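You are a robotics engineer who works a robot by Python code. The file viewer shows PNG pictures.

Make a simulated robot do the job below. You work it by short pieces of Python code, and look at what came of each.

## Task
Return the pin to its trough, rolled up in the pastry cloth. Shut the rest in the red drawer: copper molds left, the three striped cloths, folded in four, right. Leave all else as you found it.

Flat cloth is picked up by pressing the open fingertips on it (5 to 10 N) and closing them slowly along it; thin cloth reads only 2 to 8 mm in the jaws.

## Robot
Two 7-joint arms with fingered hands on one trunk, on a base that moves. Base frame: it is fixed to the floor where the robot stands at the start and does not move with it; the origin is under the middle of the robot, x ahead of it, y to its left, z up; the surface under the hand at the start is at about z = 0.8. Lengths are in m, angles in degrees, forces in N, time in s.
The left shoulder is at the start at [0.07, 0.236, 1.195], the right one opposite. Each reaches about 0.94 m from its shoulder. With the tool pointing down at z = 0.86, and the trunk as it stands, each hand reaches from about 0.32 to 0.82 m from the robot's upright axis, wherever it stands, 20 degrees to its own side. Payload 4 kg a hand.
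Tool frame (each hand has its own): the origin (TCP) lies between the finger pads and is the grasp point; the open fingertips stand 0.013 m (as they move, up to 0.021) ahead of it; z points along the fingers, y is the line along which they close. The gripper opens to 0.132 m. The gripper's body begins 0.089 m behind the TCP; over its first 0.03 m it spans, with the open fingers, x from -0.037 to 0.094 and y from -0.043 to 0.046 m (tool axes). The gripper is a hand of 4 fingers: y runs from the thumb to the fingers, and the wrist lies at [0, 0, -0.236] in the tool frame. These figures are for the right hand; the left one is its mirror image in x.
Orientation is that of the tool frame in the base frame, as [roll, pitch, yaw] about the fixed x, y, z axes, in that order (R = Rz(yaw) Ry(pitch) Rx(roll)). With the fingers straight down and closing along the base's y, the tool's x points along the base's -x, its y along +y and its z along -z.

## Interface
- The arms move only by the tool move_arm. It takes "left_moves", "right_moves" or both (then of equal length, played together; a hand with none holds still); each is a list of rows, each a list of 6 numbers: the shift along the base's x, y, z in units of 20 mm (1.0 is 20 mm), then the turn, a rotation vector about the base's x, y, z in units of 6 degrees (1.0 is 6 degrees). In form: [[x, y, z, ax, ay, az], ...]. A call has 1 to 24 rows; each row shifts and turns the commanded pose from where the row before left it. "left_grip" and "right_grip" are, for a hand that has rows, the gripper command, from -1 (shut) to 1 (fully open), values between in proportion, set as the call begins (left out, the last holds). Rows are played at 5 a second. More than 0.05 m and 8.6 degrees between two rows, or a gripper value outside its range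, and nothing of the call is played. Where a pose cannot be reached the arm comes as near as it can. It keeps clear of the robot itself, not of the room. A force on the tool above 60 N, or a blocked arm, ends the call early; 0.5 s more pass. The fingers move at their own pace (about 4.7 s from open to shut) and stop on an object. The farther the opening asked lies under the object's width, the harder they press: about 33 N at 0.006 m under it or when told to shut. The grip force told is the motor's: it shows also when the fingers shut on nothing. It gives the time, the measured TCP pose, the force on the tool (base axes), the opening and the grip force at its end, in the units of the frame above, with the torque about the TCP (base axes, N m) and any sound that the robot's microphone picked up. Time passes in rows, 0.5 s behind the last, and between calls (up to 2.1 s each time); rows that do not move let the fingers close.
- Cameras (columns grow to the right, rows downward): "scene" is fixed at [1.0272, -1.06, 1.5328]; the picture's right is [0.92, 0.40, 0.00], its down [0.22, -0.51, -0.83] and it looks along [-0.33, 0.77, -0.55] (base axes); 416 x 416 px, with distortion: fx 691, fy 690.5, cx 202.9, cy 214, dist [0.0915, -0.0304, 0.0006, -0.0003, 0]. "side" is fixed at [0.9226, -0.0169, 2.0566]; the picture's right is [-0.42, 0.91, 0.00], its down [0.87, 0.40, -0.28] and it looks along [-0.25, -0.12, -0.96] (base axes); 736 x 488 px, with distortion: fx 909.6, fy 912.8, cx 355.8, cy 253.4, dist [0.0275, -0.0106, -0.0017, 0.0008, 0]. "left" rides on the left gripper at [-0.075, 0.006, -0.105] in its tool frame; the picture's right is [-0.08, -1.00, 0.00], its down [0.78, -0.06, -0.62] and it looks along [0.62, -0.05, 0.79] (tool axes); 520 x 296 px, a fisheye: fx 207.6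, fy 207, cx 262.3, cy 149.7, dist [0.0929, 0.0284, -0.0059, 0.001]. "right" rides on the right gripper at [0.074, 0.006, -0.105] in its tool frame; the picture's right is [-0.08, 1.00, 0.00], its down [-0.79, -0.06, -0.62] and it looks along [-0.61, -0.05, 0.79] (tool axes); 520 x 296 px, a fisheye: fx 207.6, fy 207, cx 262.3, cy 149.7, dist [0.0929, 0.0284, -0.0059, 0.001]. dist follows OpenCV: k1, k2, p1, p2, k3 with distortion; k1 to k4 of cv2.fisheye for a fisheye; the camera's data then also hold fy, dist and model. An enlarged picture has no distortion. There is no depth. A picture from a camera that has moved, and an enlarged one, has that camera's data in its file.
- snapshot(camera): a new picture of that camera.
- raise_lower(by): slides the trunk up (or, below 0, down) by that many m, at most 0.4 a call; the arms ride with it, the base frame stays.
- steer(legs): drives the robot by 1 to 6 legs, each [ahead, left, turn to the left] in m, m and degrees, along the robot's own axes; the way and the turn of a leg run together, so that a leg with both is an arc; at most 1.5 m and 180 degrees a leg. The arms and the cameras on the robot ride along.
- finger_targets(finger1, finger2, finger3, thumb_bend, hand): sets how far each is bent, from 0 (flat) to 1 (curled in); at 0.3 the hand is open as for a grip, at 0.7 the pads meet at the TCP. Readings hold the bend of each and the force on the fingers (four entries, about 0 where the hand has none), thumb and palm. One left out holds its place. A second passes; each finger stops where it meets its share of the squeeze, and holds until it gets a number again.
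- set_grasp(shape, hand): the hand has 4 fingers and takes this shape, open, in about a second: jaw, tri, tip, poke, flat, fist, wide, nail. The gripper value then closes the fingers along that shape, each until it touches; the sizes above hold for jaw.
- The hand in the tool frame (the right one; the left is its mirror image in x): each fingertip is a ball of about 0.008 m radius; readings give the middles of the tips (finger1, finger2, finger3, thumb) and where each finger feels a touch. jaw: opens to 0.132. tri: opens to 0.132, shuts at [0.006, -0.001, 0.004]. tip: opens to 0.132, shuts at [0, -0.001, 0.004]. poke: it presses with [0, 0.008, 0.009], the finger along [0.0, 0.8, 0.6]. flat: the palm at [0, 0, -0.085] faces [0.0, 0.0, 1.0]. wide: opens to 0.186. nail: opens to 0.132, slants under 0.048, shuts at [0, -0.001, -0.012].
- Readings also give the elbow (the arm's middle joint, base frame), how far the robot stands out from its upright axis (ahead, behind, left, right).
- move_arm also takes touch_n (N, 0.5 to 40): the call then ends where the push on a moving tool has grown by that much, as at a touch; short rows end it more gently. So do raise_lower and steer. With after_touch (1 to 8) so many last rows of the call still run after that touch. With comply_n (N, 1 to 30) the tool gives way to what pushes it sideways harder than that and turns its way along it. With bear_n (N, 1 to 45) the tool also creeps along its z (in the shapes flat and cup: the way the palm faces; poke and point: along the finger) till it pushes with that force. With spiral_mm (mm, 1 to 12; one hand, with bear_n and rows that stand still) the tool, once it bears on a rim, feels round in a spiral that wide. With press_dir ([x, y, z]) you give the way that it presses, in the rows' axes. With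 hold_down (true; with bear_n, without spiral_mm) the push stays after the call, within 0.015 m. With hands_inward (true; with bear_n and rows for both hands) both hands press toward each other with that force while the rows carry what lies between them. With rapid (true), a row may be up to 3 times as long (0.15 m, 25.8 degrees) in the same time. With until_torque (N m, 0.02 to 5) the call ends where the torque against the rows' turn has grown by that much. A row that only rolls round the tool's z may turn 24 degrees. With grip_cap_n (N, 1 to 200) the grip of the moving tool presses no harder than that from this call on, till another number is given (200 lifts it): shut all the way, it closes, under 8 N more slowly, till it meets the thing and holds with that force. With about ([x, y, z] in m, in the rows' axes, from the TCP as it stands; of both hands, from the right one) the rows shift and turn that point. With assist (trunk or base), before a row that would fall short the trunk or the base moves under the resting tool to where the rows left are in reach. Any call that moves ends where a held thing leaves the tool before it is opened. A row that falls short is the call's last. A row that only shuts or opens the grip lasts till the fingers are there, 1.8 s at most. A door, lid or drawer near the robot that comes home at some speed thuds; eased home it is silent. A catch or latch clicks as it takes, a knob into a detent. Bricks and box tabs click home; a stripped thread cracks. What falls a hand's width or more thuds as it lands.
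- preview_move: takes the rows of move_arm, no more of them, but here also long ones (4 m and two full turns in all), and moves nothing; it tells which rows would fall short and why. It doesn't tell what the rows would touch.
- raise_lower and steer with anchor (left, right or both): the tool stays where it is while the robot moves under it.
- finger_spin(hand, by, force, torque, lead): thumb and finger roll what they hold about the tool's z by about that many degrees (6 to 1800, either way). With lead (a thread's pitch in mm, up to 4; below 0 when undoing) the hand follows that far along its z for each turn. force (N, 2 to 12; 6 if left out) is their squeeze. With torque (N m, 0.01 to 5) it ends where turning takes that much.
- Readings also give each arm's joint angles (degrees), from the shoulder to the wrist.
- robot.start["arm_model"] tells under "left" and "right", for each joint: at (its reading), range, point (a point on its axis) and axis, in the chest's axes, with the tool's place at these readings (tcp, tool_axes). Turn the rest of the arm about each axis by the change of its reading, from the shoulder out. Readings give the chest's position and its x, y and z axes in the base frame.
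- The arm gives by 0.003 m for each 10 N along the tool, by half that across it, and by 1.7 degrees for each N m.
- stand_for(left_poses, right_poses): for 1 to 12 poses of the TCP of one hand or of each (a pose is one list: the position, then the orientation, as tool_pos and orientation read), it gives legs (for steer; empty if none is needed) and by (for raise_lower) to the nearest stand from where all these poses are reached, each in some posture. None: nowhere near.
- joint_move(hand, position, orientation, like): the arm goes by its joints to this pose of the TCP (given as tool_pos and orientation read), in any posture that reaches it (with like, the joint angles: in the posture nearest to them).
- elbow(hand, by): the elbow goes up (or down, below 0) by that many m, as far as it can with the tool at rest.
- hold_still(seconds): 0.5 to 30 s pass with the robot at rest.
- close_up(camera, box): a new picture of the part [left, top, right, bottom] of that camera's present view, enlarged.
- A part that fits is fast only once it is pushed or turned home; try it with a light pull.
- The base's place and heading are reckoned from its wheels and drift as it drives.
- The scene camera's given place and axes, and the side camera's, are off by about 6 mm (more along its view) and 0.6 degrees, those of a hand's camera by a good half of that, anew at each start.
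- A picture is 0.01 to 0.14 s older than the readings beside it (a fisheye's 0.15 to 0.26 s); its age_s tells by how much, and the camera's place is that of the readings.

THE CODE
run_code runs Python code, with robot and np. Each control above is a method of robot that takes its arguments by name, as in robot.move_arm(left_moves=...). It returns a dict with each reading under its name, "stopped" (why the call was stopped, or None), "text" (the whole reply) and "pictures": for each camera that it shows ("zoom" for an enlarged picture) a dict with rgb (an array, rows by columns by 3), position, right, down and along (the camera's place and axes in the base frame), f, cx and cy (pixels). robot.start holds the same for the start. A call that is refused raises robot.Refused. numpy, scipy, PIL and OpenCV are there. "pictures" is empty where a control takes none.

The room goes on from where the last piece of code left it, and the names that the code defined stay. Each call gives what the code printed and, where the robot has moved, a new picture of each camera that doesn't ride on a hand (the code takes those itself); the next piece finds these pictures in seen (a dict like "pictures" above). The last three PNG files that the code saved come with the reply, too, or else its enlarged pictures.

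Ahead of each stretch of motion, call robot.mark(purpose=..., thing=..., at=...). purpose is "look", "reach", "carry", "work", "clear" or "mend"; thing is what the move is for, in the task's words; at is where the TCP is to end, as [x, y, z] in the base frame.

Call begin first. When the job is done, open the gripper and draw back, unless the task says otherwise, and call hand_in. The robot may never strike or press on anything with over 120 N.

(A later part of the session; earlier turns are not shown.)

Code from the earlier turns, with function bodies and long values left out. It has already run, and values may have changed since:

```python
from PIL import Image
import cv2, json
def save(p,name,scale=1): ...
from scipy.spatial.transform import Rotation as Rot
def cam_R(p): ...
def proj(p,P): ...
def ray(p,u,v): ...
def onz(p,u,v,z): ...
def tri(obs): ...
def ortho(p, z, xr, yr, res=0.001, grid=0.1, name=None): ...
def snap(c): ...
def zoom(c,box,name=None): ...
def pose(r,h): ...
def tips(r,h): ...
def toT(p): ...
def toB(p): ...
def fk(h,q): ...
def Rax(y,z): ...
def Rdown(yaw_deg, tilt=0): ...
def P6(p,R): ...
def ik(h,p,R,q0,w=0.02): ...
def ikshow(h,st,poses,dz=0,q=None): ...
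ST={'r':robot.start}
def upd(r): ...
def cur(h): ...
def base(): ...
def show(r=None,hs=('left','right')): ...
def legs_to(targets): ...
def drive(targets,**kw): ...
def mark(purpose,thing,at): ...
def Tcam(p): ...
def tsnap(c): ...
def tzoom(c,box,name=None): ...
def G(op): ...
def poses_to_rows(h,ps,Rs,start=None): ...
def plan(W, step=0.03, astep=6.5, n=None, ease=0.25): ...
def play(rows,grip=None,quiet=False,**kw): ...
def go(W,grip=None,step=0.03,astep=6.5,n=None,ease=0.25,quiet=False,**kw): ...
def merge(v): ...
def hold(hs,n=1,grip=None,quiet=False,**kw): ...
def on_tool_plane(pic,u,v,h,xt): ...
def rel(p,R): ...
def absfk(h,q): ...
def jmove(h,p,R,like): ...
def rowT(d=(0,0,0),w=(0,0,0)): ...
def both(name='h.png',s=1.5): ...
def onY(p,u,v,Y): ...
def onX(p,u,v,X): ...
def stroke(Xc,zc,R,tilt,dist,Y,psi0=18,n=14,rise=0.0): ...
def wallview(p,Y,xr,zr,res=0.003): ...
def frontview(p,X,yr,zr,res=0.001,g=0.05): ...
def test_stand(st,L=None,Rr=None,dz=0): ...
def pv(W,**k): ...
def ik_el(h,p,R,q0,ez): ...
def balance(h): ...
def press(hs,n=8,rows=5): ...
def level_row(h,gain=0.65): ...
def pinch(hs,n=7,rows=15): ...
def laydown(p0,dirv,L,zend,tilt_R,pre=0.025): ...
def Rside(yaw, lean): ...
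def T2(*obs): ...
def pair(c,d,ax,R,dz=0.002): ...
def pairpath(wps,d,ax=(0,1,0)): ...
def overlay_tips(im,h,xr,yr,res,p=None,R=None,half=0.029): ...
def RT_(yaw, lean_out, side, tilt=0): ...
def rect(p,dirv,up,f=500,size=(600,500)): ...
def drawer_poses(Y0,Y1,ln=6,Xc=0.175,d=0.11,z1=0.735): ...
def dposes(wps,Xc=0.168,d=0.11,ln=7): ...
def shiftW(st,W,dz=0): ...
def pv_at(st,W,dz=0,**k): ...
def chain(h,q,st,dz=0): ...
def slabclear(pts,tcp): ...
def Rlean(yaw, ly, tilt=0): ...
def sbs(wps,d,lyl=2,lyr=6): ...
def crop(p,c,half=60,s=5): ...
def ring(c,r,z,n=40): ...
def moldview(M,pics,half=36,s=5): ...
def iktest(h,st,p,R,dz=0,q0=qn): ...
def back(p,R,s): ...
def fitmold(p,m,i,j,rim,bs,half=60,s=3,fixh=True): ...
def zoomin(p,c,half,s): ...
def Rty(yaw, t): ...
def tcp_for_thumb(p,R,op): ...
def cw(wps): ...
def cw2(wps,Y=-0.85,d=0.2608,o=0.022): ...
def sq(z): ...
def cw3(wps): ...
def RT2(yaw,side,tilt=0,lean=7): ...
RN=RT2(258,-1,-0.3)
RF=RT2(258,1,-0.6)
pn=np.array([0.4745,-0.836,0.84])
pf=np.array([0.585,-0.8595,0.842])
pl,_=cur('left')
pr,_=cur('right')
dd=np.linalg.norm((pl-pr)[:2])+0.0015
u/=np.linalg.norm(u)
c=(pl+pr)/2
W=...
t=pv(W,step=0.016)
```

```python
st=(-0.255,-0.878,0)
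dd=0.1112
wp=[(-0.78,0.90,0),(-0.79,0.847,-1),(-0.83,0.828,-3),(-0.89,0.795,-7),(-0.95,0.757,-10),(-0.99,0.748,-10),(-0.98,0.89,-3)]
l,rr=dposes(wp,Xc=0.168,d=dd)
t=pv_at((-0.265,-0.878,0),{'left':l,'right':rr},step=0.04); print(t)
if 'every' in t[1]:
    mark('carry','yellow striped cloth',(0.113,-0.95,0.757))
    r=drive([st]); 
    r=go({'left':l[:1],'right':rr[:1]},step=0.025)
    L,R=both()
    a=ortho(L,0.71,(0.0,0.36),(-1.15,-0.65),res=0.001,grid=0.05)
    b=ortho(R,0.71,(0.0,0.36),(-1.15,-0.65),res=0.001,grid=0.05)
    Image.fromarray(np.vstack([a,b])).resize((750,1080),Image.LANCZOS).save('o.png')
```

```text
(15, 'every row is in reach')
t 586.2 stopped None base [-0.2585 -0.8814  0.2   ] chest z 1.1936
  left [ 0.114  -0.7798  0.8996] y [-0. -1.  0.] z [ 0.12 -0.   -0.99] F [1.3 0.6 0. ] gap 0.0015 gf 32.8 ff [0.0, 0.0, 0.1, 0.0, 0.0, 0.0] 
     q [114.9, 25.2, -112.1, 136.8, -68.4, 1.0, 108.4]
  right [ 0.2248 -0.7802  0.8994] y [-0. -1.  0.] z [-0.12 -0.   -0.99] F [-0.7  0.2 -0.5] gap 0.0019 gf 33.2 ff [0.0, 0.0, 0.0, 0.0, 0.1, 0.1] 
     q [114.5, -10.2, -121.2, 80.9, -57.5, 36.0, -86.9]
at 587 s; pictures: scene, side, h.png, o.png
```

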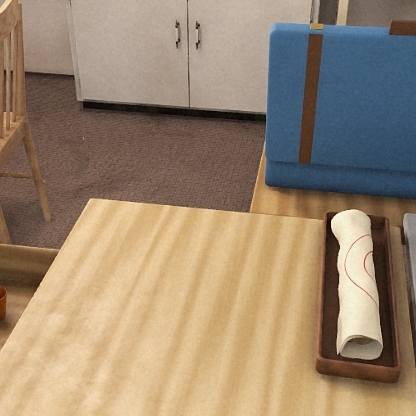

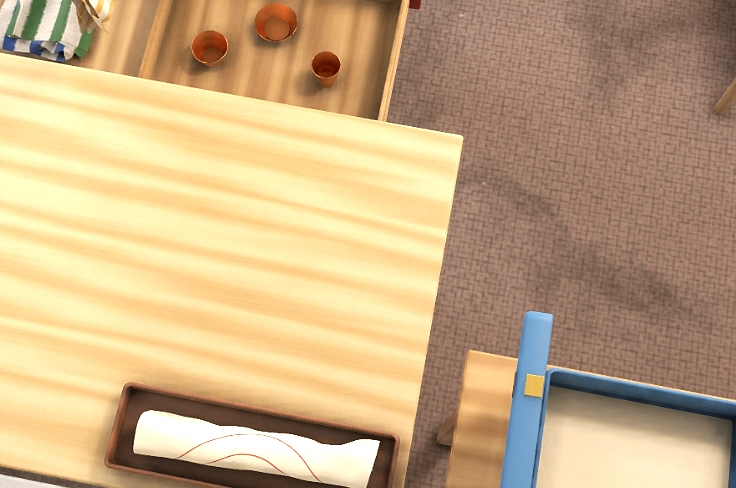

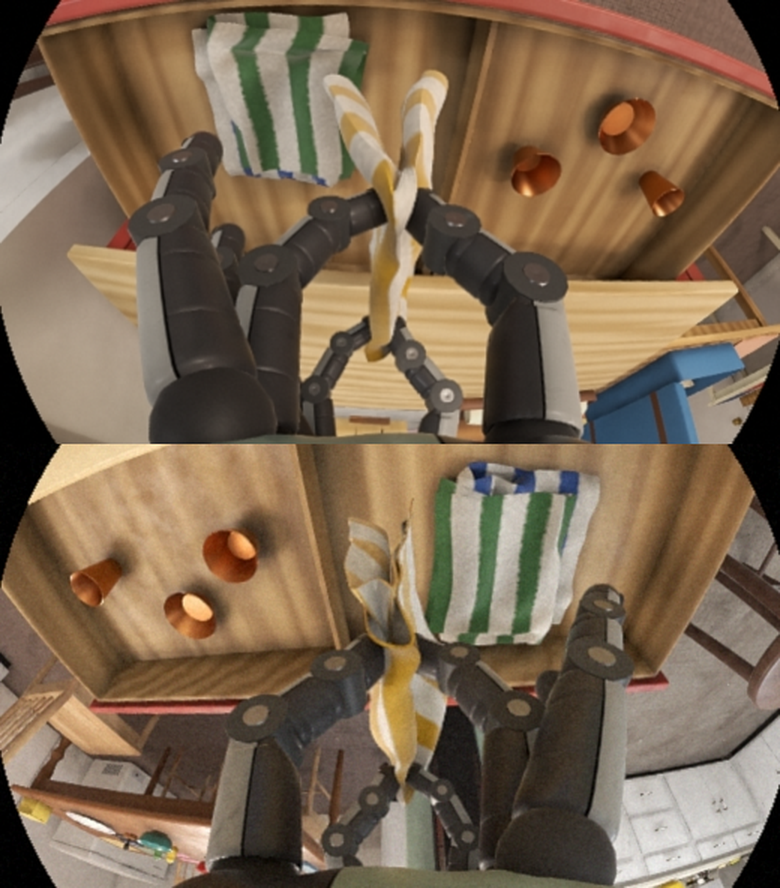

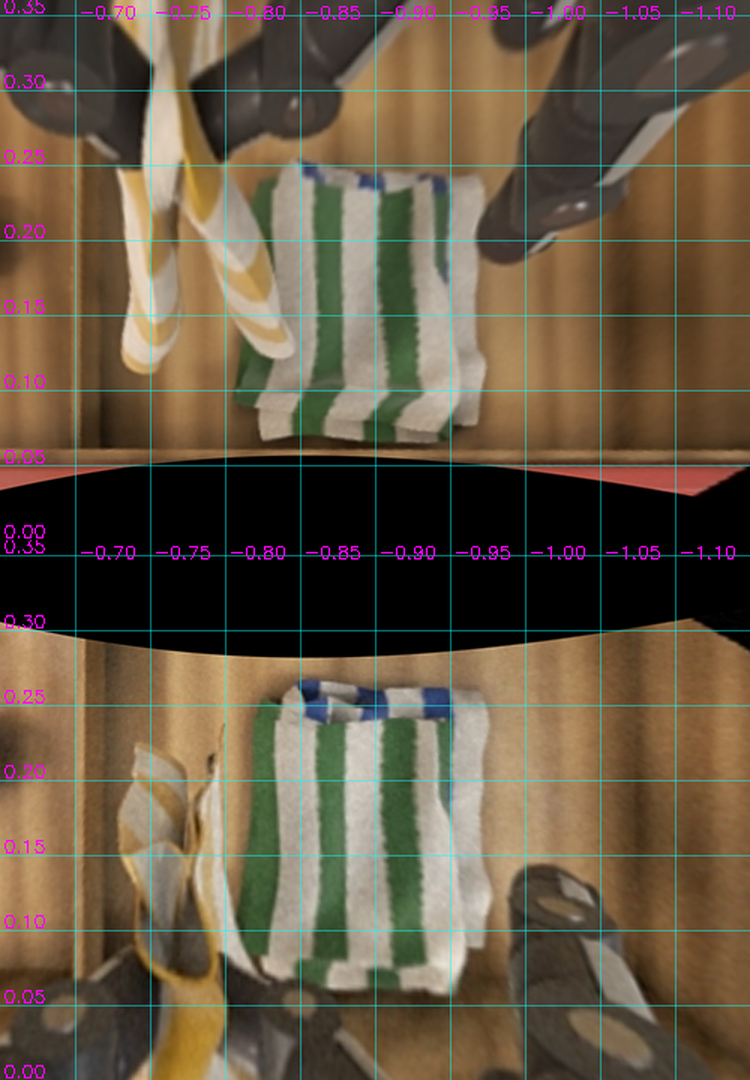

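```python
l,rr=dposes([(-0.783,0.848,-1),(-0.835,0.832,-3),(-0.90,0.798,-7),(-0.955,0.757,-10)],Xc=0.168,d=dd)
r=go({'left':l,'right':rr},step=0.016,ease=0.15)
L,R=both()
```

```text
t 592.6 stopped None base [-0.2585 -0.8814  0.2   ] chest z 1.1942
  left [ 0.1121 -0.9557  0.7566] y [-0.02 -0.99  0.17] z [ 0.12 -0.17 -0.98] F [1.2 0.5 0.2] gap 0.0015 gf 33.0 ff [0.0, 0.0, 0.1, 0.0, 0.0, 0.0] 
     q [91.9, 1.1, -116.9, 111.5, -56.5, -17.6, 105.8]
  right [ 0.2238 -0.9549  0.7569] y [ 0.02 -0.99  0.17] z [-0.12 -0.17 -0.98] F [-0.9  0.2 -0.6] gap 0.0019 gf 33.1 ff [0.0, 0.1, 0.0, 0.0, 0.0, 0.0] 
     q [98.9, 4.1, -128.4, 88.6, -63.2, 15.4, -98.2]
at 593 s; pictures: scene, side, h.png
```

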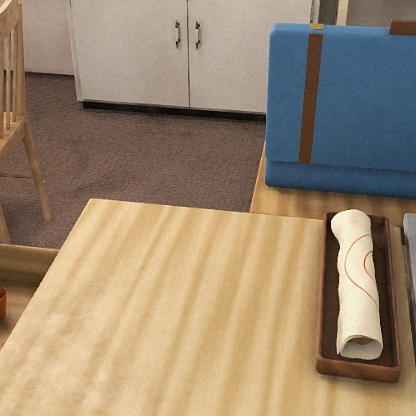

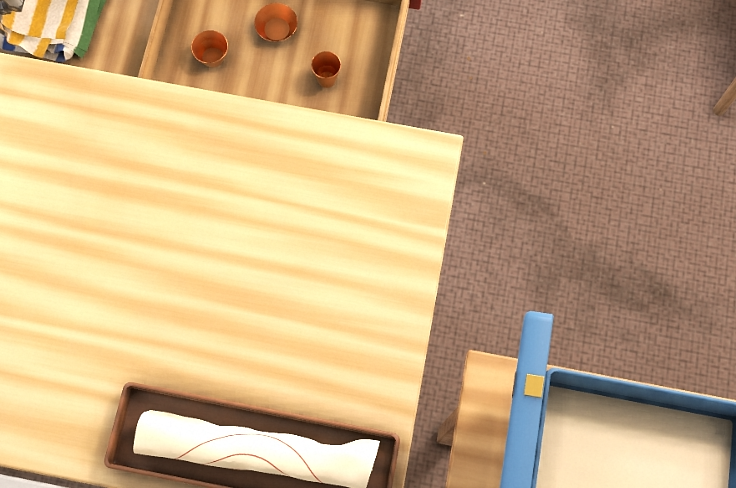

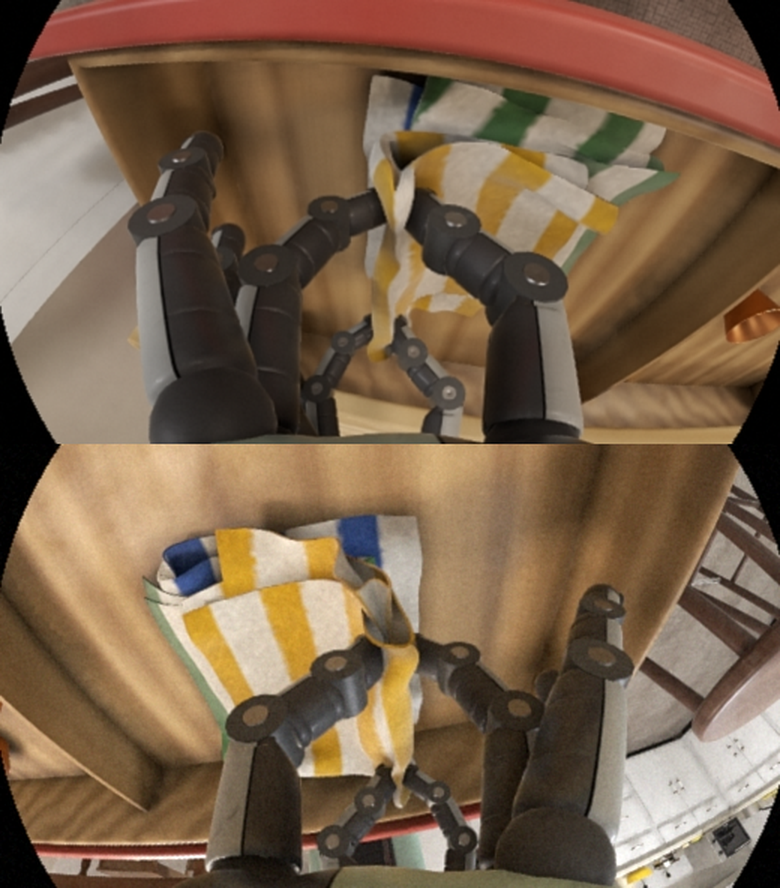

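```python
l,rr=dposes([(-1.0,0.747,-10)],Xc=0.168,d=dd)
r=go({'left':l,'right':rr},n=6,ease=0,grip={'left':G(0.034),'right':G(0.034)})
mark('clear','yellow striped cloth',(0.11,-0.97,0.90))
l,rr=dposes([(-1.012,0.785,-10),(-0.965,0.90,-3)],Xc=0.168,d=dd)
r=go({'left':l,'right':rr},step=0.025)
L,R=both()
a=ortho(L,0.725,(0.0,0.36),(-1.15,-0.65),res=0.001,grid=0.05)
b=ortho(R,0.725,(0.0,0.36),(-1.15,-0.65),res=0.001,grid=0.05)
Image.fromarray(np.vstack([a,b])).resize((750,1080),Image.LANCZOS).save('o.png')
```

```text
t 594.4 stopped None base [-0.2585 -0.8814  0.2   ] chest z 1.1877
  left [ 0.1127 -1.0005  0.7473] y [-0.02 -0.99  0.17] z [ 0.12 -0.17 -0.98] F [ 0.   1.  -0.1] gap 0.0357 gf 0.0 ff [0.1, 0.0, 0.0, 0.0, 0.0, 0.0] 
     q [91.0, -5.8, -115.9, 104.4, -57.1, -15.2, 106.8]
  right [ 0.2235 -1.      0.7467] y [ 0.02 -0.98  0.18] z [-0.12 -0.18 -0.98] F [ 0.4  0.5 -0.3] gap 0.0353 gf 0.0 ff [0.0, 0.0, 0.0, 0.0, 0.0, 0.1] 
     q [98.2, 10.8, -128.0, 92.0, -64.7, 11.7, -101.2]
t 596.5 stopped None base [-0.2585 -0.8814  0.2   ] chest z 1.1944
  left [ 0.1124 -0.9651  0.9004] y [-0.01 -1.    0.05] z [ 0.12 -0.05 -0.99] F [ 0.4  0.5 -0.3] gap 0.0357 gf 0.0 ff [0.0, 0.0, 0.1, 0.0, 0.0, 0.1] 
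     q [110.5, -2.8, -103.9, 114.8, -68.7, 4.5, 116.8]
  right [ 0.2231 -0.9649  0.9009] y [ 0.01 -1.    0.05] z [-0.12 -0.05 -0.99] F [ 0.2 -0.  -0.3] gap 0.0353 gf 0.2 ff [0.0, 0.0, 0.0, 0.0, 0.0, 0.0] 
     q [112.3, 17.1, -117.0, 101.1, -70.5, 23.5, -99.2]
at 597 s; pictures: scene, side, h.png, o.png
```

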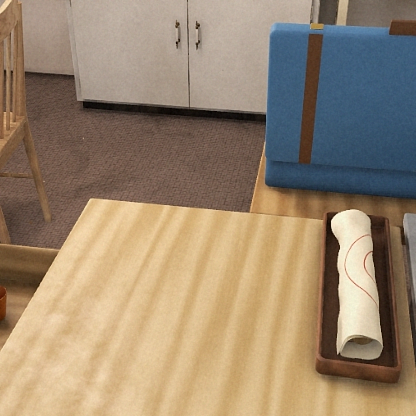

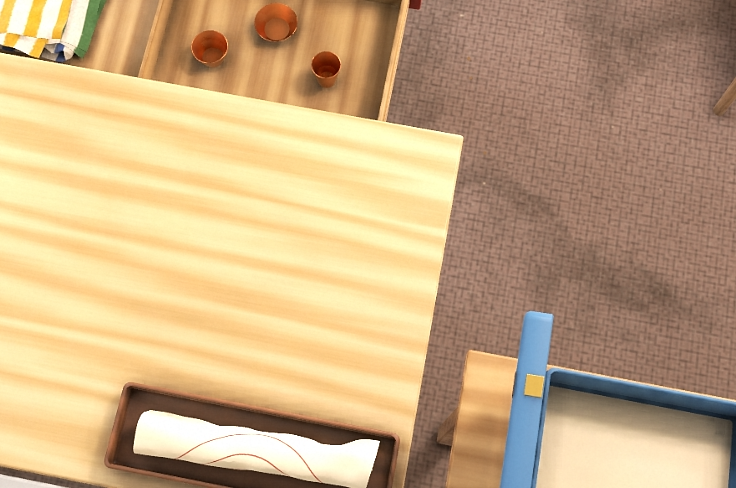

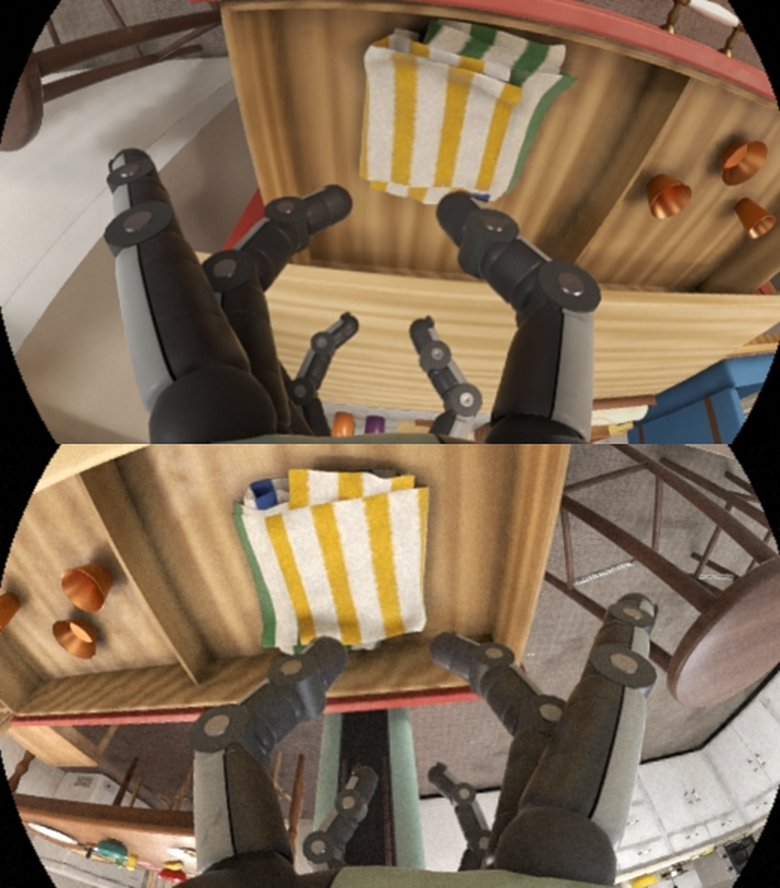

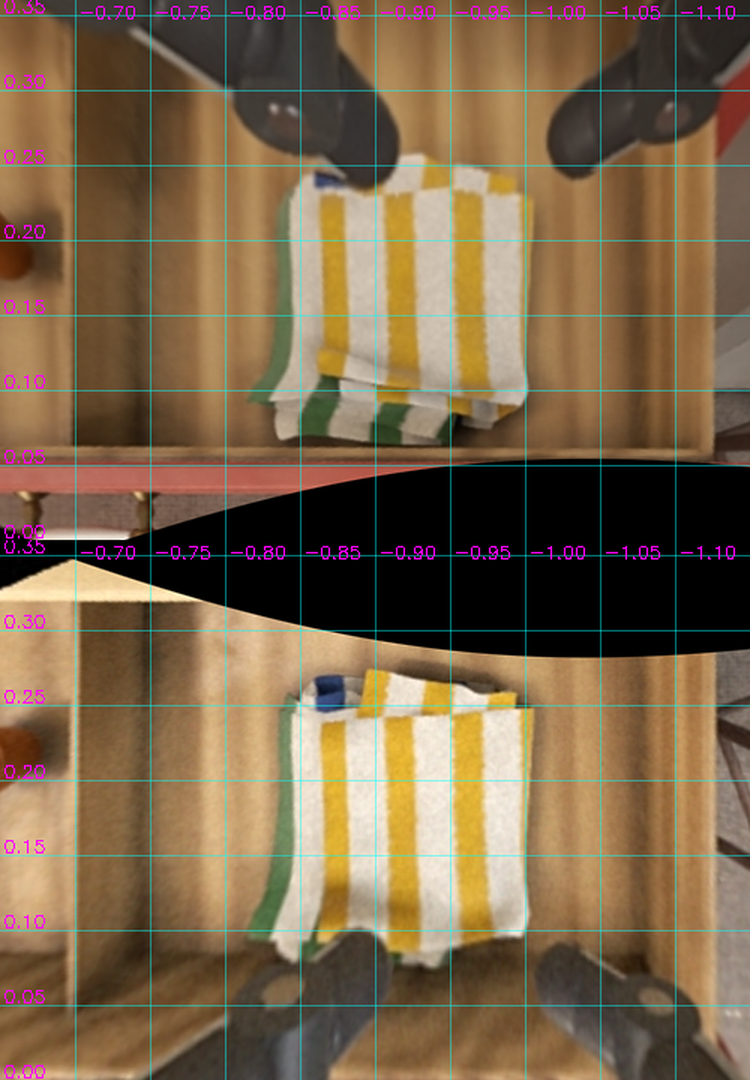

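```python
z0=tzoom('left',[230,0,390,150]); z1=tzoom('right',[145,5,305,150])
Image.fromarray(np.hstack([sq(z0),sq(z1)])).resize((1560,780),Image.LANCZOS).save('z.png')
print(tri([(L,520/1.5,84/1.5),(R,292/1.5,(648-444)/1.5)]),tri([(L,361/1.5,178/1.5),(R,428/1.5,(487-444)/1.5)]))
print(onz(L,450/1.5,8/1.5,0.77),onz(R,400/1.5,(703-444)/1.5,0.77))
for st in [(-0.42,-0.88,0),(-0.46,-0.88,0),(-0.36,-0.88,0)]:
  for t0,t1 in ((40,55),(50,55)):
    W={'left':[((-0.03,-0.83,0.84),Rdown(270,t0-15)),((0.0,-0.80,0.715),Rdown(270,t0)),((0.325,-0.84,0.70),Rdown(270,t1)),((0.22,-0.84,0.74),Rdown(270,t1-5))]}
    print(st,t0,t1,pv_at(st,W,step=0.045))
```

```text
(array([ 0.1041, -0.8635,  0.742 ]), [0.006619554933419506, 0.006619787433672917]) (array([ 0.2437, -1.0068,  0.7068]), [0.001276290305539265, 0.0012762591510810956])
[ 0.05   -0.9404  0.77  ] [ 0.0281 -0.9671  0.77  ]
(-0.42, -0.88, 0) 40 55 (24, 'every row is in reach')
(-0.42, -0.88, 0) 50 55 (25, 'left hand would fall short: row 5, 6 (row 5: joint 2, 3, 5 at its end (1 is at the shoulder); short by 0.021 m and 3.0 degrees; another posture of the arm reaches the last pose; with assist the robot looks for a place from which the rows are in reach)')
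(-0.46, -0.88, 0) 40 55 (24, 'every row is in reach')
(-0.46, -0.88, 0) 50 55 (25, 'every row is in reach')
(-0.36, -0.88, 0) 40 55 (24, 'left hand would fall short: row 10 (row 10: joint 2, 3, 5 at its end (1 is at the shoulder); short by 0.015 m and 3.0 degrees; another posture of the arm reaches the last pose; with assist the robot looks for a place from which the rows are in reach)')
(-0.36, -0.88, 0) 50 55 (25, "left hand would fall short: row 3, 4, 5, 6, 7 (row 3: the arm would meet the robot's body; short by 0.008 m and 2.0 degrees; another posture of the arm reaches the last pose; with assist the robot looks for a place from which the rows are in reach)")
at 597 s; pictures: scene, side, z.png
```

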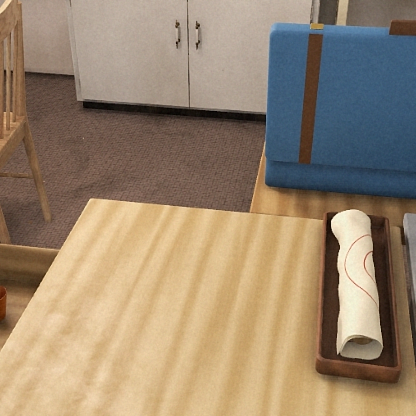

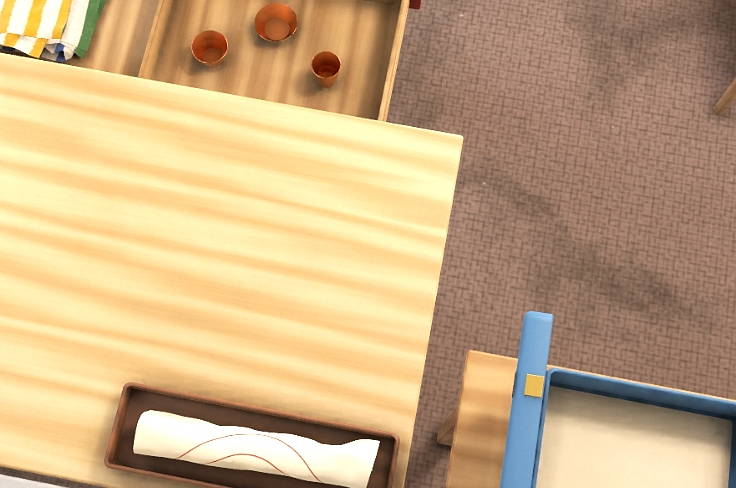

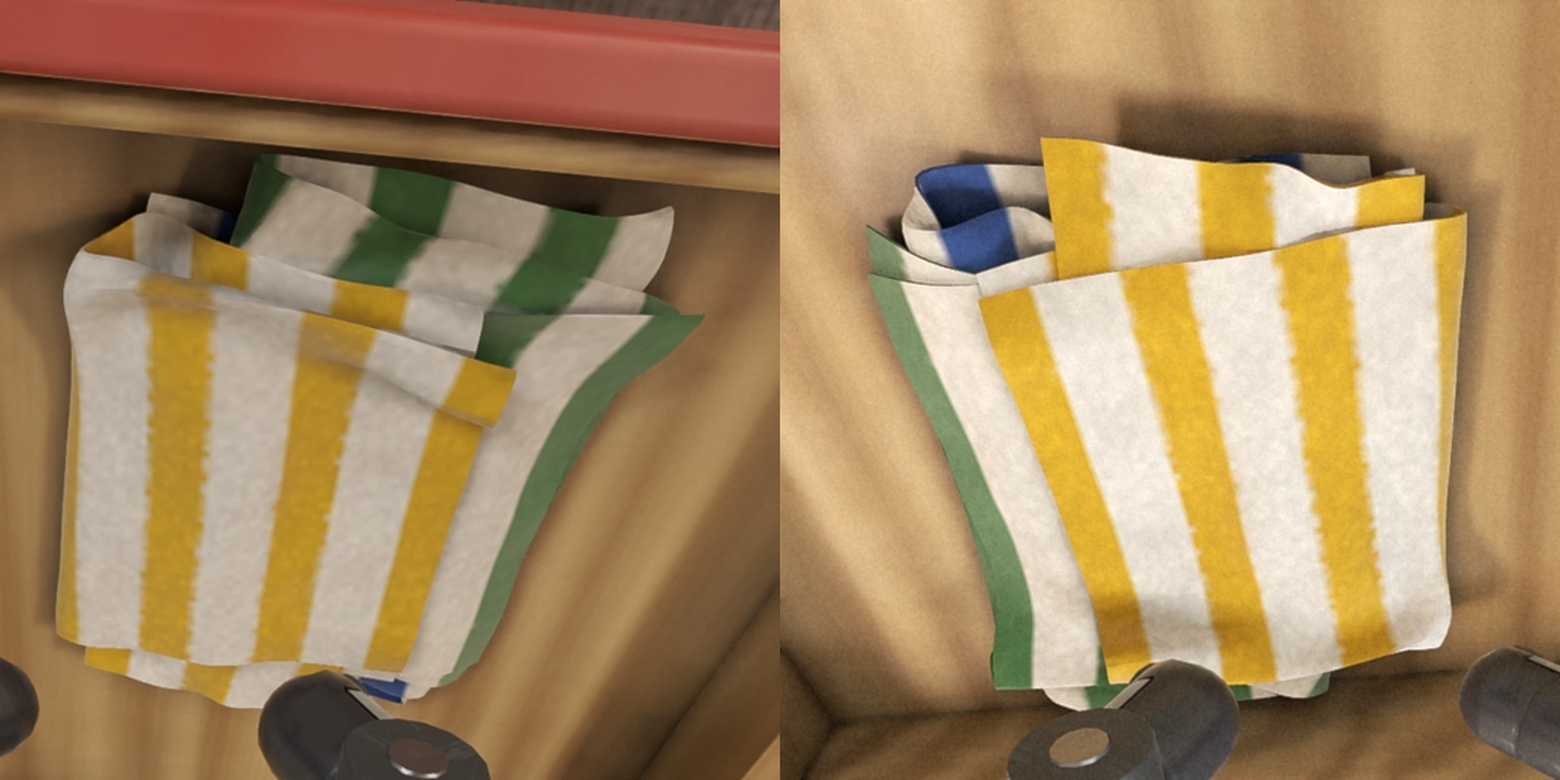

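```python
for st,Yp in [((-0.43,-0.74,0),-0.52),((-0.40,-0.72,0),-0.52),((-0.44,-0.9,0),-0.83),((-0.44,-0.93,0),-0.83)]:
  for t0,t1 in ((42,55),(50,55)):
    W={'left':[((-0.04,Yp-0.03,0.84),Rdown(270,t0-15)),((-0.01,Yp,0.715),Rdown(270,t0)),((0.33,Yp,0.70),Rdown(270,t1)),((0.22,Yp,0.74),Rdown(270,t1-5))]}
    q=ST['r']['left_joint angles']; out=[]
    for p,R_ in W['left']:
        q,e,a,mg=iktest('left',st,p,R_,0,q); out.append(mg)
    print(st,Yp,t0,t1,out,pv_at(st,W,step=0.045)[1][:120])
```

```text
(-0.43, -0.74, 0) -0.52 42 55 [np.float64(0.0), np.float64(0.0), np.float64(29.3), np.float64(29.3)] left hand would fall short: row 4, 5 (row 4: joint 4, 5 at its end (1 is at the shoulder); short by 0.044 m and 4.0 degr
(-0.43, -0.74, 0) -0.52 50 55 [np.float64(0.0), np.float64(0.0), np.float64(0.0), np.float64(0.0)] left hand would fall short: row 3, 4, 5, 6, 7, 8, 9, 10, 11, 12, 13, 14 (row 3: joint 4, 5 at its end (1 is at the shoul
(-0.4, -0.72, 0) -0.52 42 55 [np.float64(0.0), np.float64(0.0), np.float64(0.0), np.float64(0.0)] left hand would fall short: row 3, 4, 5, 6, 7, 8, 9 (row 3: joint 4, 5 at its end (1 is at the shoulder); short by 0.011
(-0.4, -0.72, 0) -0.52 50 55 [np.float64(0.0), np.float64(9.3), np.float64(0.0), np.float64(0.0)] left hand would fall short: row 3, 4, 5, 6, 7, 8, 9, 10, 11 (row 3: joint 4, 5 at its end (1 is at the shoulder); short 
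(-0.44, -0.9, 0) -0.83 42 55 [np.float64(11.9), np.float64(4.8), np.float64(0.0), np.float64(6.7)] every row is in reach
(-0.44, -0.9, 0) -0.83 50 55 [np.float64(6.3), np.float64(0.0), np.float64(0.0), np.float64(6.7)] left hand would fall short: row 6 (row 6: joint 3, 5 at its end (1 is at the shoulder); short by 0.036 m and 5.0 degrees
(-0.44, -0.93, 0) -0.83 42 55 [np.float64(8.4), np.float64(4.5), np.float64(0.0), np.float64(5.4)] every row is in reach
(-0.44, -0.93, 0) -0.83 50 55 [np.float64(6.2), np.float64(0.0), np.float64(0.0), np.float64(5.4)] left hand would fall short: row 5, 6 (row 5: joint 3, 5 at its end (1 is at the shoulder); short by 0.017 m and 2.0 degr
at 597 s; pictures: scene, side
```

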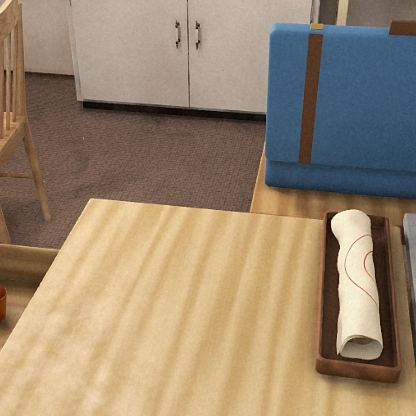

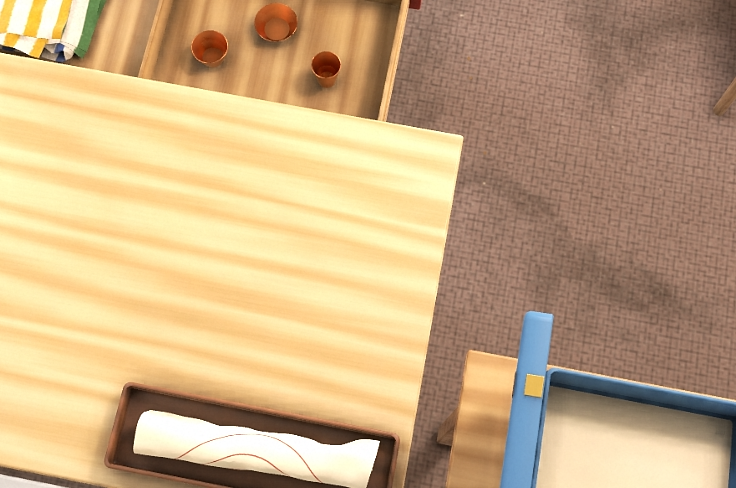

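```python
def pushW(Yp,t0,t1):
    def tcp(Xf,z,t):
        R_=Rdown(180,t); return np.array([Xf-0.008,Yp,z])-R_.apply([0,-0.076,0.004]),R_
    return [tcp(-0.01,0.86,t0-10),tcp(0.012,0.715,t0),tcp(0.345,0.705,t1),tcp(0.25,0.72,t1-3),tcp(0.15,0.92,8)]
for st,Yp in [((-0.43,-0.88,0),-0.80),((-0.46,-0.88,0),-0.80),((-0.46,-0.88,0),-0.62),((-0.43,-0.88,0),-0.62)]:
  for t0,t1 in ((15,25),(20,30)):
    W={'left':pushW(Yp,t0,t1)}
    q=[110,20,-118,100,-68,18,10]; out=[]
    for p,R_ in W['left']:
        q,e,a,mg=iktest('left',st,p,R_,0,q); out.append(float(mg))
    print(st,Yp,t0,t1,out,pv_at(st,W,step=0.045,astep=8)[1][:160])
```

```text
(-0.43, -0.88, 0) -0.8 15 25 [7.3, 14.8, 29.2, 30.4, 6.2] every row is in reach
(-0.43, -0.88, 0) -0.8 20 30 [4.9, 12.4, 19.9, 21.0, 13.6] every row is in reach
(-0.46, -0.88, 0) -0.8 15 25 [12.2, 15.5, 21.7, 23.5, 12.5] every row is in reach
(-0.46, -0.88, 0) -0.8 20 30 [9.6, 13.3, 25.7, 27.0, 8.7] every row is in reach
(-0.46, -0.88, 0) -0.62 15 25 [4.7, 10.2, 15.1, 13.8, 18.8] every row is in reach
(-0.46, -0.88, 0) -0.62 20 30 [1.6, 8.0, 15.5, 13.8, 19.0] every row is in reach
(-0.43, -0.88, 0) -0.62 15 25 [0.0, 15.3, 37.1, 36.6, 2.5] left hand would fall short: row 5, 6, 7, 8, 9 (row 5: joint 4, 5 at its end (1 is at the shoulder); short by 0.031 m and 7.0 degrees; another posture of the arm
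(-0.43, -0.88, 0) -0.62 20 30 [0.0, 14.5, 40.2, 39.6, 0.9] left hand would fall short: row 5, 6, 7, 8, 9, 10 (row 5: joint 4, 5 at its end (1 is at the shoulder); short by 0.046 m and 10.0 degrees; another posture of th
at 597 s; pictures: scene, side
```

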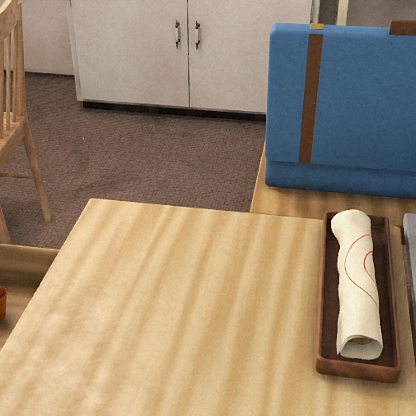

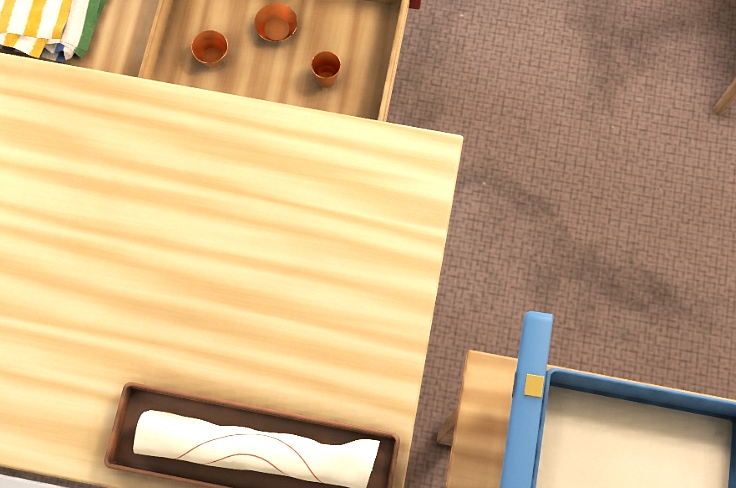

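```python
PW=pushW(-0.805,20,27)
W={'left':PW[:2],'right':[((-0.02,-1.05,0.92),Rdown(240,6)),((-0.04,-1.10,0.93),Rdown(215,6))]}
t=pv_at((-0.465,-0.88,0),{'left':PW,'right':W['right']+[W['right'][-1]]*3},step=0.04,astep=8); print(t)
if 'every' in t[1]:
    mark('reach','red drawer',PW[1][0])
    r=drive([(-0.46,-0.88,0)]); show()
    t=pv(W,astep=8); print(t)
    if 'every' in t[1]:
        r=go(W,astep=8,step=0.028,grip={'left':1,'right':1})
        L,R=both(); print(r['left_fingertips'], [toT(x) for x in tips(r,'left')][-1])
```

```text
(43, 'every row is in reach')
t 598.7 stopped None base [-0.4647 -0.8771  0.    ] chest z 1.1945
  left [-0.0879 -0.9655  0.8995] y [-0.01 -1.    0.05] z [ 0.12 -0.05 -0.99] F [ 0.   1.  -0.3] gap 0.0357 gf 0.1 ff [0.0, 0.1, 0.1, 0.0, 0.0, 0.0] 
     q [110.4, -2.9, -104.0, 114.7, -68.7, 4.5, 116.7]
  right [ 0.0233 -0.9658  0.9001] y [ 0.01 -1.    0.05] z [-0.12 -0.05 -0.99] F [0.6 0.4 0. ] gap 0.0353 gf 0.0 ff [0.0, 0.0, 0.0, 0.1, 0.0, 0.1] 
     q [112.3, 17.1, -117.1, 101.0, -70.4, 23.4, -99.3]
(20, 'every row is in reach')
t 603.2 stopped None base [-0.4646 -0.8771  0.    ] chest z 1.194
  left [-0.0689 -0.8045  0.6928] y [-0.94  0.   -0.34] z [ 0.34 -0.   -0.94] F [0.1 0.9 0.1] gap 0.1311 gf 0.0 ff [0.0, 0.0, 0.0, 0.0, 0.0, 0.0] 
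     q [85.5, 11.8, -129.0, 118.8, -60.7, -41.5, 14.3]
  right [-0.0401 -1.1003  0.9304] y [-0.81 -0.57 -0.08] z [ 0.11 -0.   -0.99] F [0.4 0.3 0. ] gap 0.1319 gf 0.1 ff [0.1, 0.0, 0.1, 0.1, 0.0, 0.1] 
     q [123.2, 48.1, -119.5, 134.1, -71.8, 6.7, -42.7]
[[-0.0229, 0.1016, -0.0105], [0.0, 0.0737, 0.0046], [0.023, 0.1034, -0.0122], [0.0003, -0.0751, 0.003]] [ 0.0028 -0.805   0.7154]
at 603 s; pictures: scene, side, h.png
```

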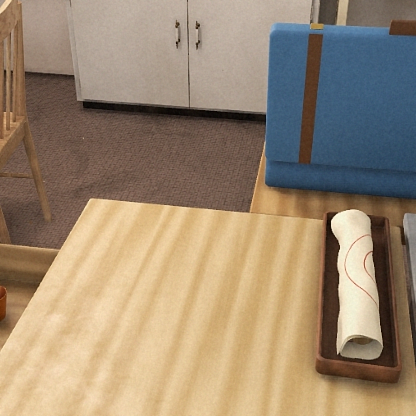

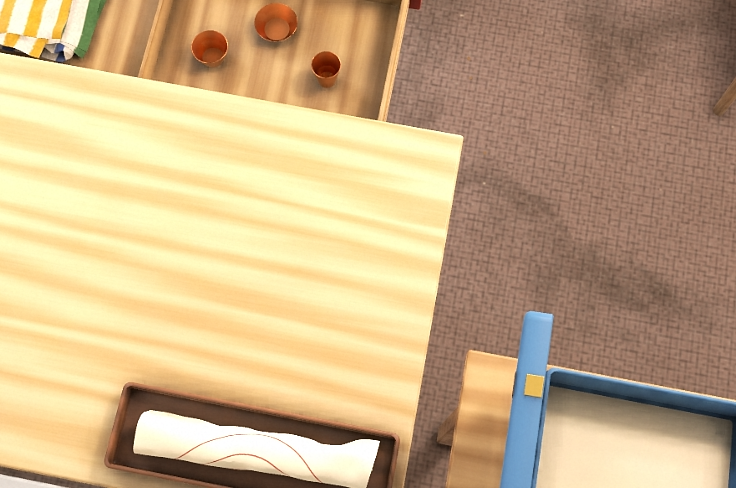

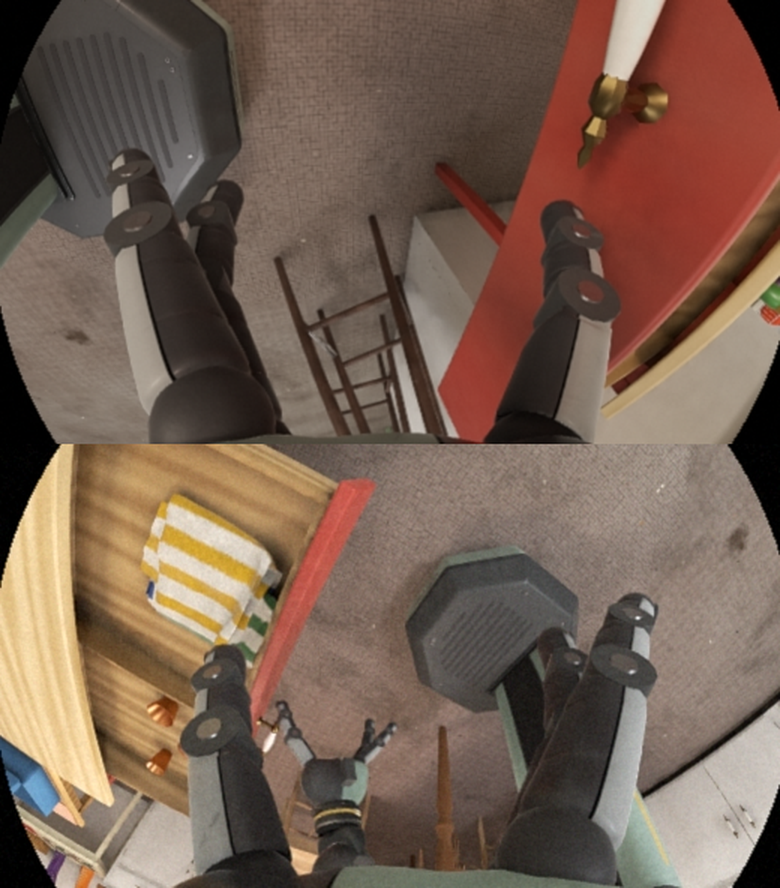

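```python
def tcpP(Xf,z,t,Yp=-0.813):
    R_=Rdown(180,t); return np.array([Xf-0.008,Yp,z])-R_.apply([0,-0.076,0.004]),R_
mark('work','red drawer',tcpP(0.34,0.708,27)[0])
W={'left':[tcpP(0.03,0.715,20.5),tcpP(0.30,0.709,27)]}
t=pv(W,n=22,ease=0.75); print(t)
r=go(W,n=22,ease=0.75)
L,R=both()
if not r['stopped'] and abs(toT(r['left_contact_force'])[0])<12:
    r=play({'left':[rowT((0.004,0,0))]*17},touch_n=9)
    print(r['text'][-400:]); print([toT(x) for x in tips(r,'left')][-1])
    L,R=both()
```

```text
(22, 'every row is in reach')
t 608.0 stopped None base [-0.4646 -0.8771  0.    ] chest z 1.1928
  left [ 0.2209 -0.814   0.6789] y [-0.89 -0.   -0.46] z [ 0.46 -0.   -0.89] F [-3.6  0.3  0.8] gap 0.1303 gf 0.0 ff [0.1, 0.1, 0.0, 0.1, 3.5, 0.1] 
     q [82.9, 7.7, -126.1, 67.6, -40.4, -18.1, -27.0]
  >> left_touch: [-, -, -, [0.0013, -0.085, 0.0102]]
t 610.8 stopped stopped in row 11 (left hand): the force on the tool changed by as much as was asked; the commanded pose now lies on the row's line, as far along as the tool got base [-0.4645 -0.8771  0.    ] chest z 1.1947
  left [ 0.2547 -0.8148  0.6781] y [-0.89  0.   -0.46] z [ 0.46 -0.01 -0.89] F [-7.2  0.5  0.1] gap 0.1319 gf 0.1 ff [0.0, 0.0, 0.1, 0.1, 7.6, 0.0] 
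     q [79.6, 5.3, -122.9, 56.4, -40.2, -14.2, -34.0]
  >> left_touch: [-, -, -, [0.0018, -0.083, 0.0112]]
  >> heard: thud
0.674, 0.266]
robot x, y, heading: [-0.2486, -0.9609, 13.4]
stands out: [0.8, 0.29, 0.33, 0.56]
chest position: [-0.2409, -0.962, 1.1947]
chest axes: [[0.9727, 0.2322, -0.0029], [-0.2322, 0.9727, 0.001], [0.003, -0.0003, 1.0]]
heard: thud
stopped in row 11 (left hand): the force on the tool changed by as much as was asked; the commanded pose now lies on the row's line, as far along as the tool got
[ 0.3217 -0.8146  0.7091]
at 611 s; pictures: scene, side, h.png
```

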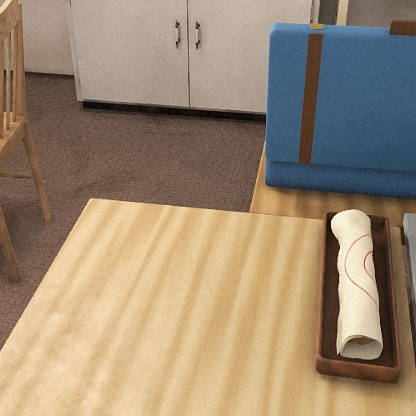

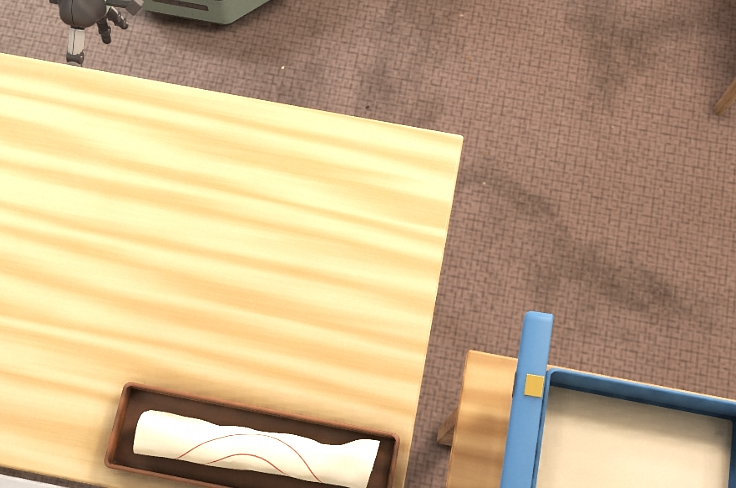

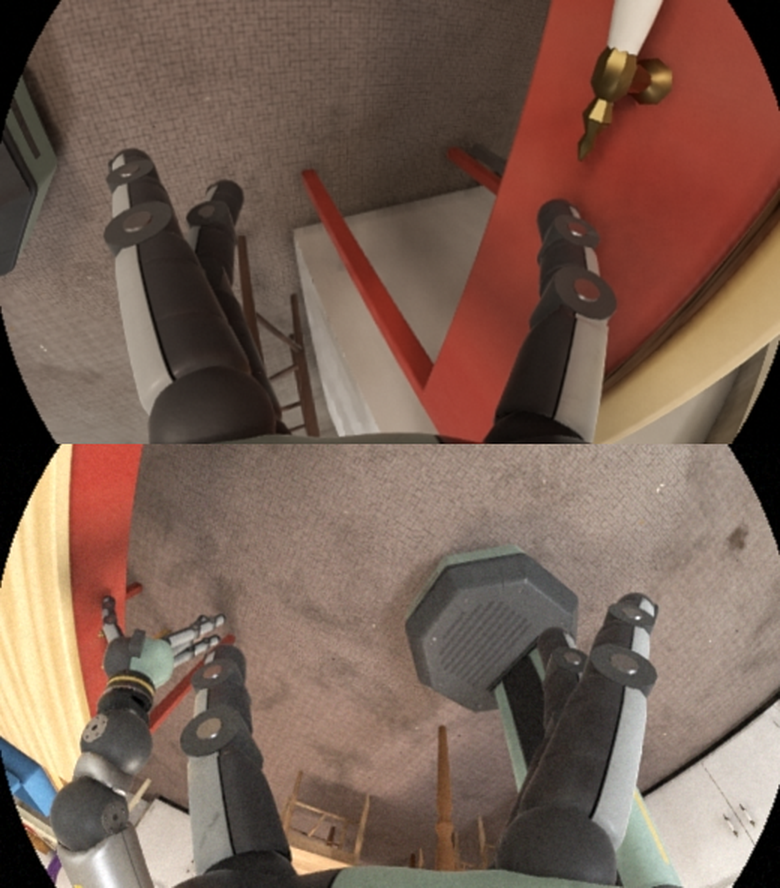

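```python
z0=tzoom('left',[240,160,400,296]); z1=tzoom('right',[20,0,170,200]); z2=tzoom('left',[370,100,520,296])
Image.fromarray(np.hstack([sq(z0),sq(z1),sq(z2)])).save('z.png')
# table's front edge and the drawer face from the present pictures
print('slab top edge',onz(R,70/1.5,(520-444)/1.5,0.799),onz(R,72/1.5,(620-444)/1.5,0.799))
print('post base',tri([(L,655/1.5,80/1.5),(R,105/1.5,(640-444)/1.5)]))
print(onz(L,655/1.5,80/1.5,0.717),onz(L,615/1.5,72/1.5,0.717))
```

```text
slab top edge [ 0.2882 -0.9813  0.799 ] [ 0.2943 -0.8436  0.799 ]
post base (array([ 0.314, -0.746,  0.727]), [0.0013820181483284834, 0.0013804700236433182])
[ 0.3463 -0.747   0.717 ] [ 0.3089 -0.7469  0.717 ]
at 611 s; pictures: z.png
```

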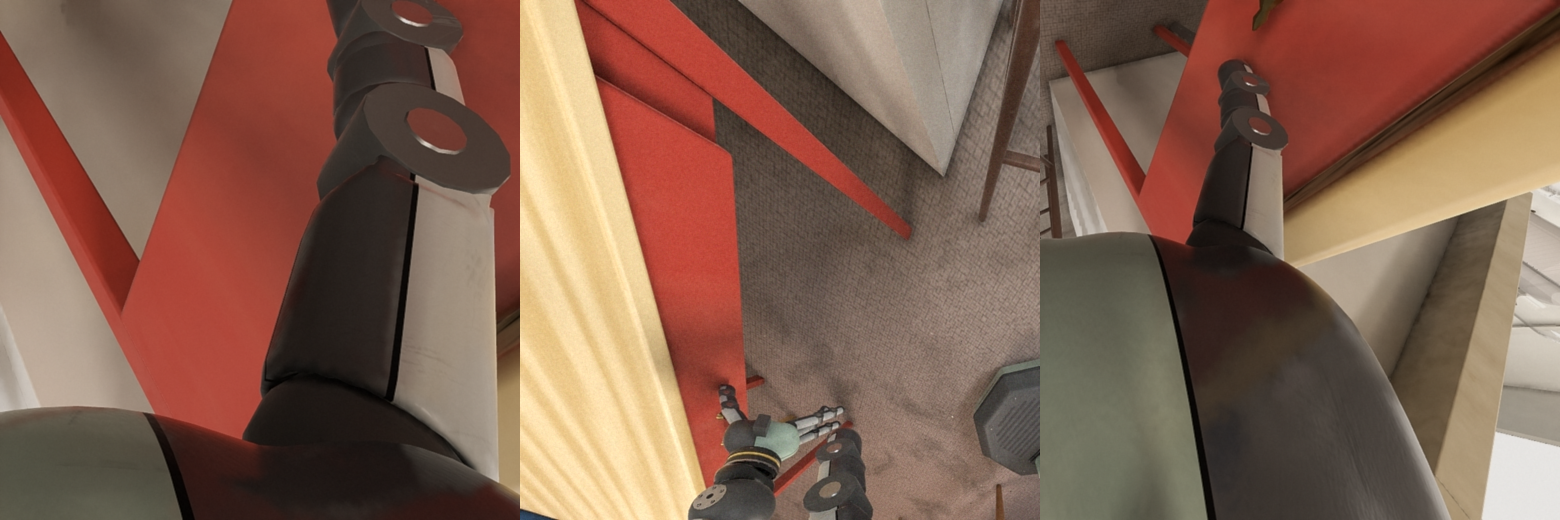

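```python
W={'left':[tcpP(0.27,0.72,24),((0.03,-0.76,0.90),Rdown(180,8))]}
mark('clear','red drawer',(0.03,-0.76,0.90))
t=pv(W); print(t)
r=go(W,step=0.026)
L,R=both()
z0=tzoom('side',[90,360,420,488]); z1=tzoom('scene',[290,190,416,400]); z2=tzoom('left',[380,60,520,240])
Image.fromarray(np.hstack([sq(z0),sq(z1),sq(z2)])).save('z.png')
```

```text
(13, 'every row is in reach')
t 614.7 stopped None base [-0.4646 -0.8771  0.    ] chest z 1.1948
  left [ 0.0325 -0.7582  0.9007] y [-0.99 -0.   -0.13] z [ 0.13  0.01 -0.99] F [-0.   0.8 -0.1] gap 0.1319 gf 0.0 ff [0.1, 0.0, 0.0, 0.0, 0.0, 0.0] 
     q [112.1, 28.5, -114.4, 115.9, -69.2, 3.7, -4.5]
at 615 s; pictures: scene, side, h.png, z.png
```

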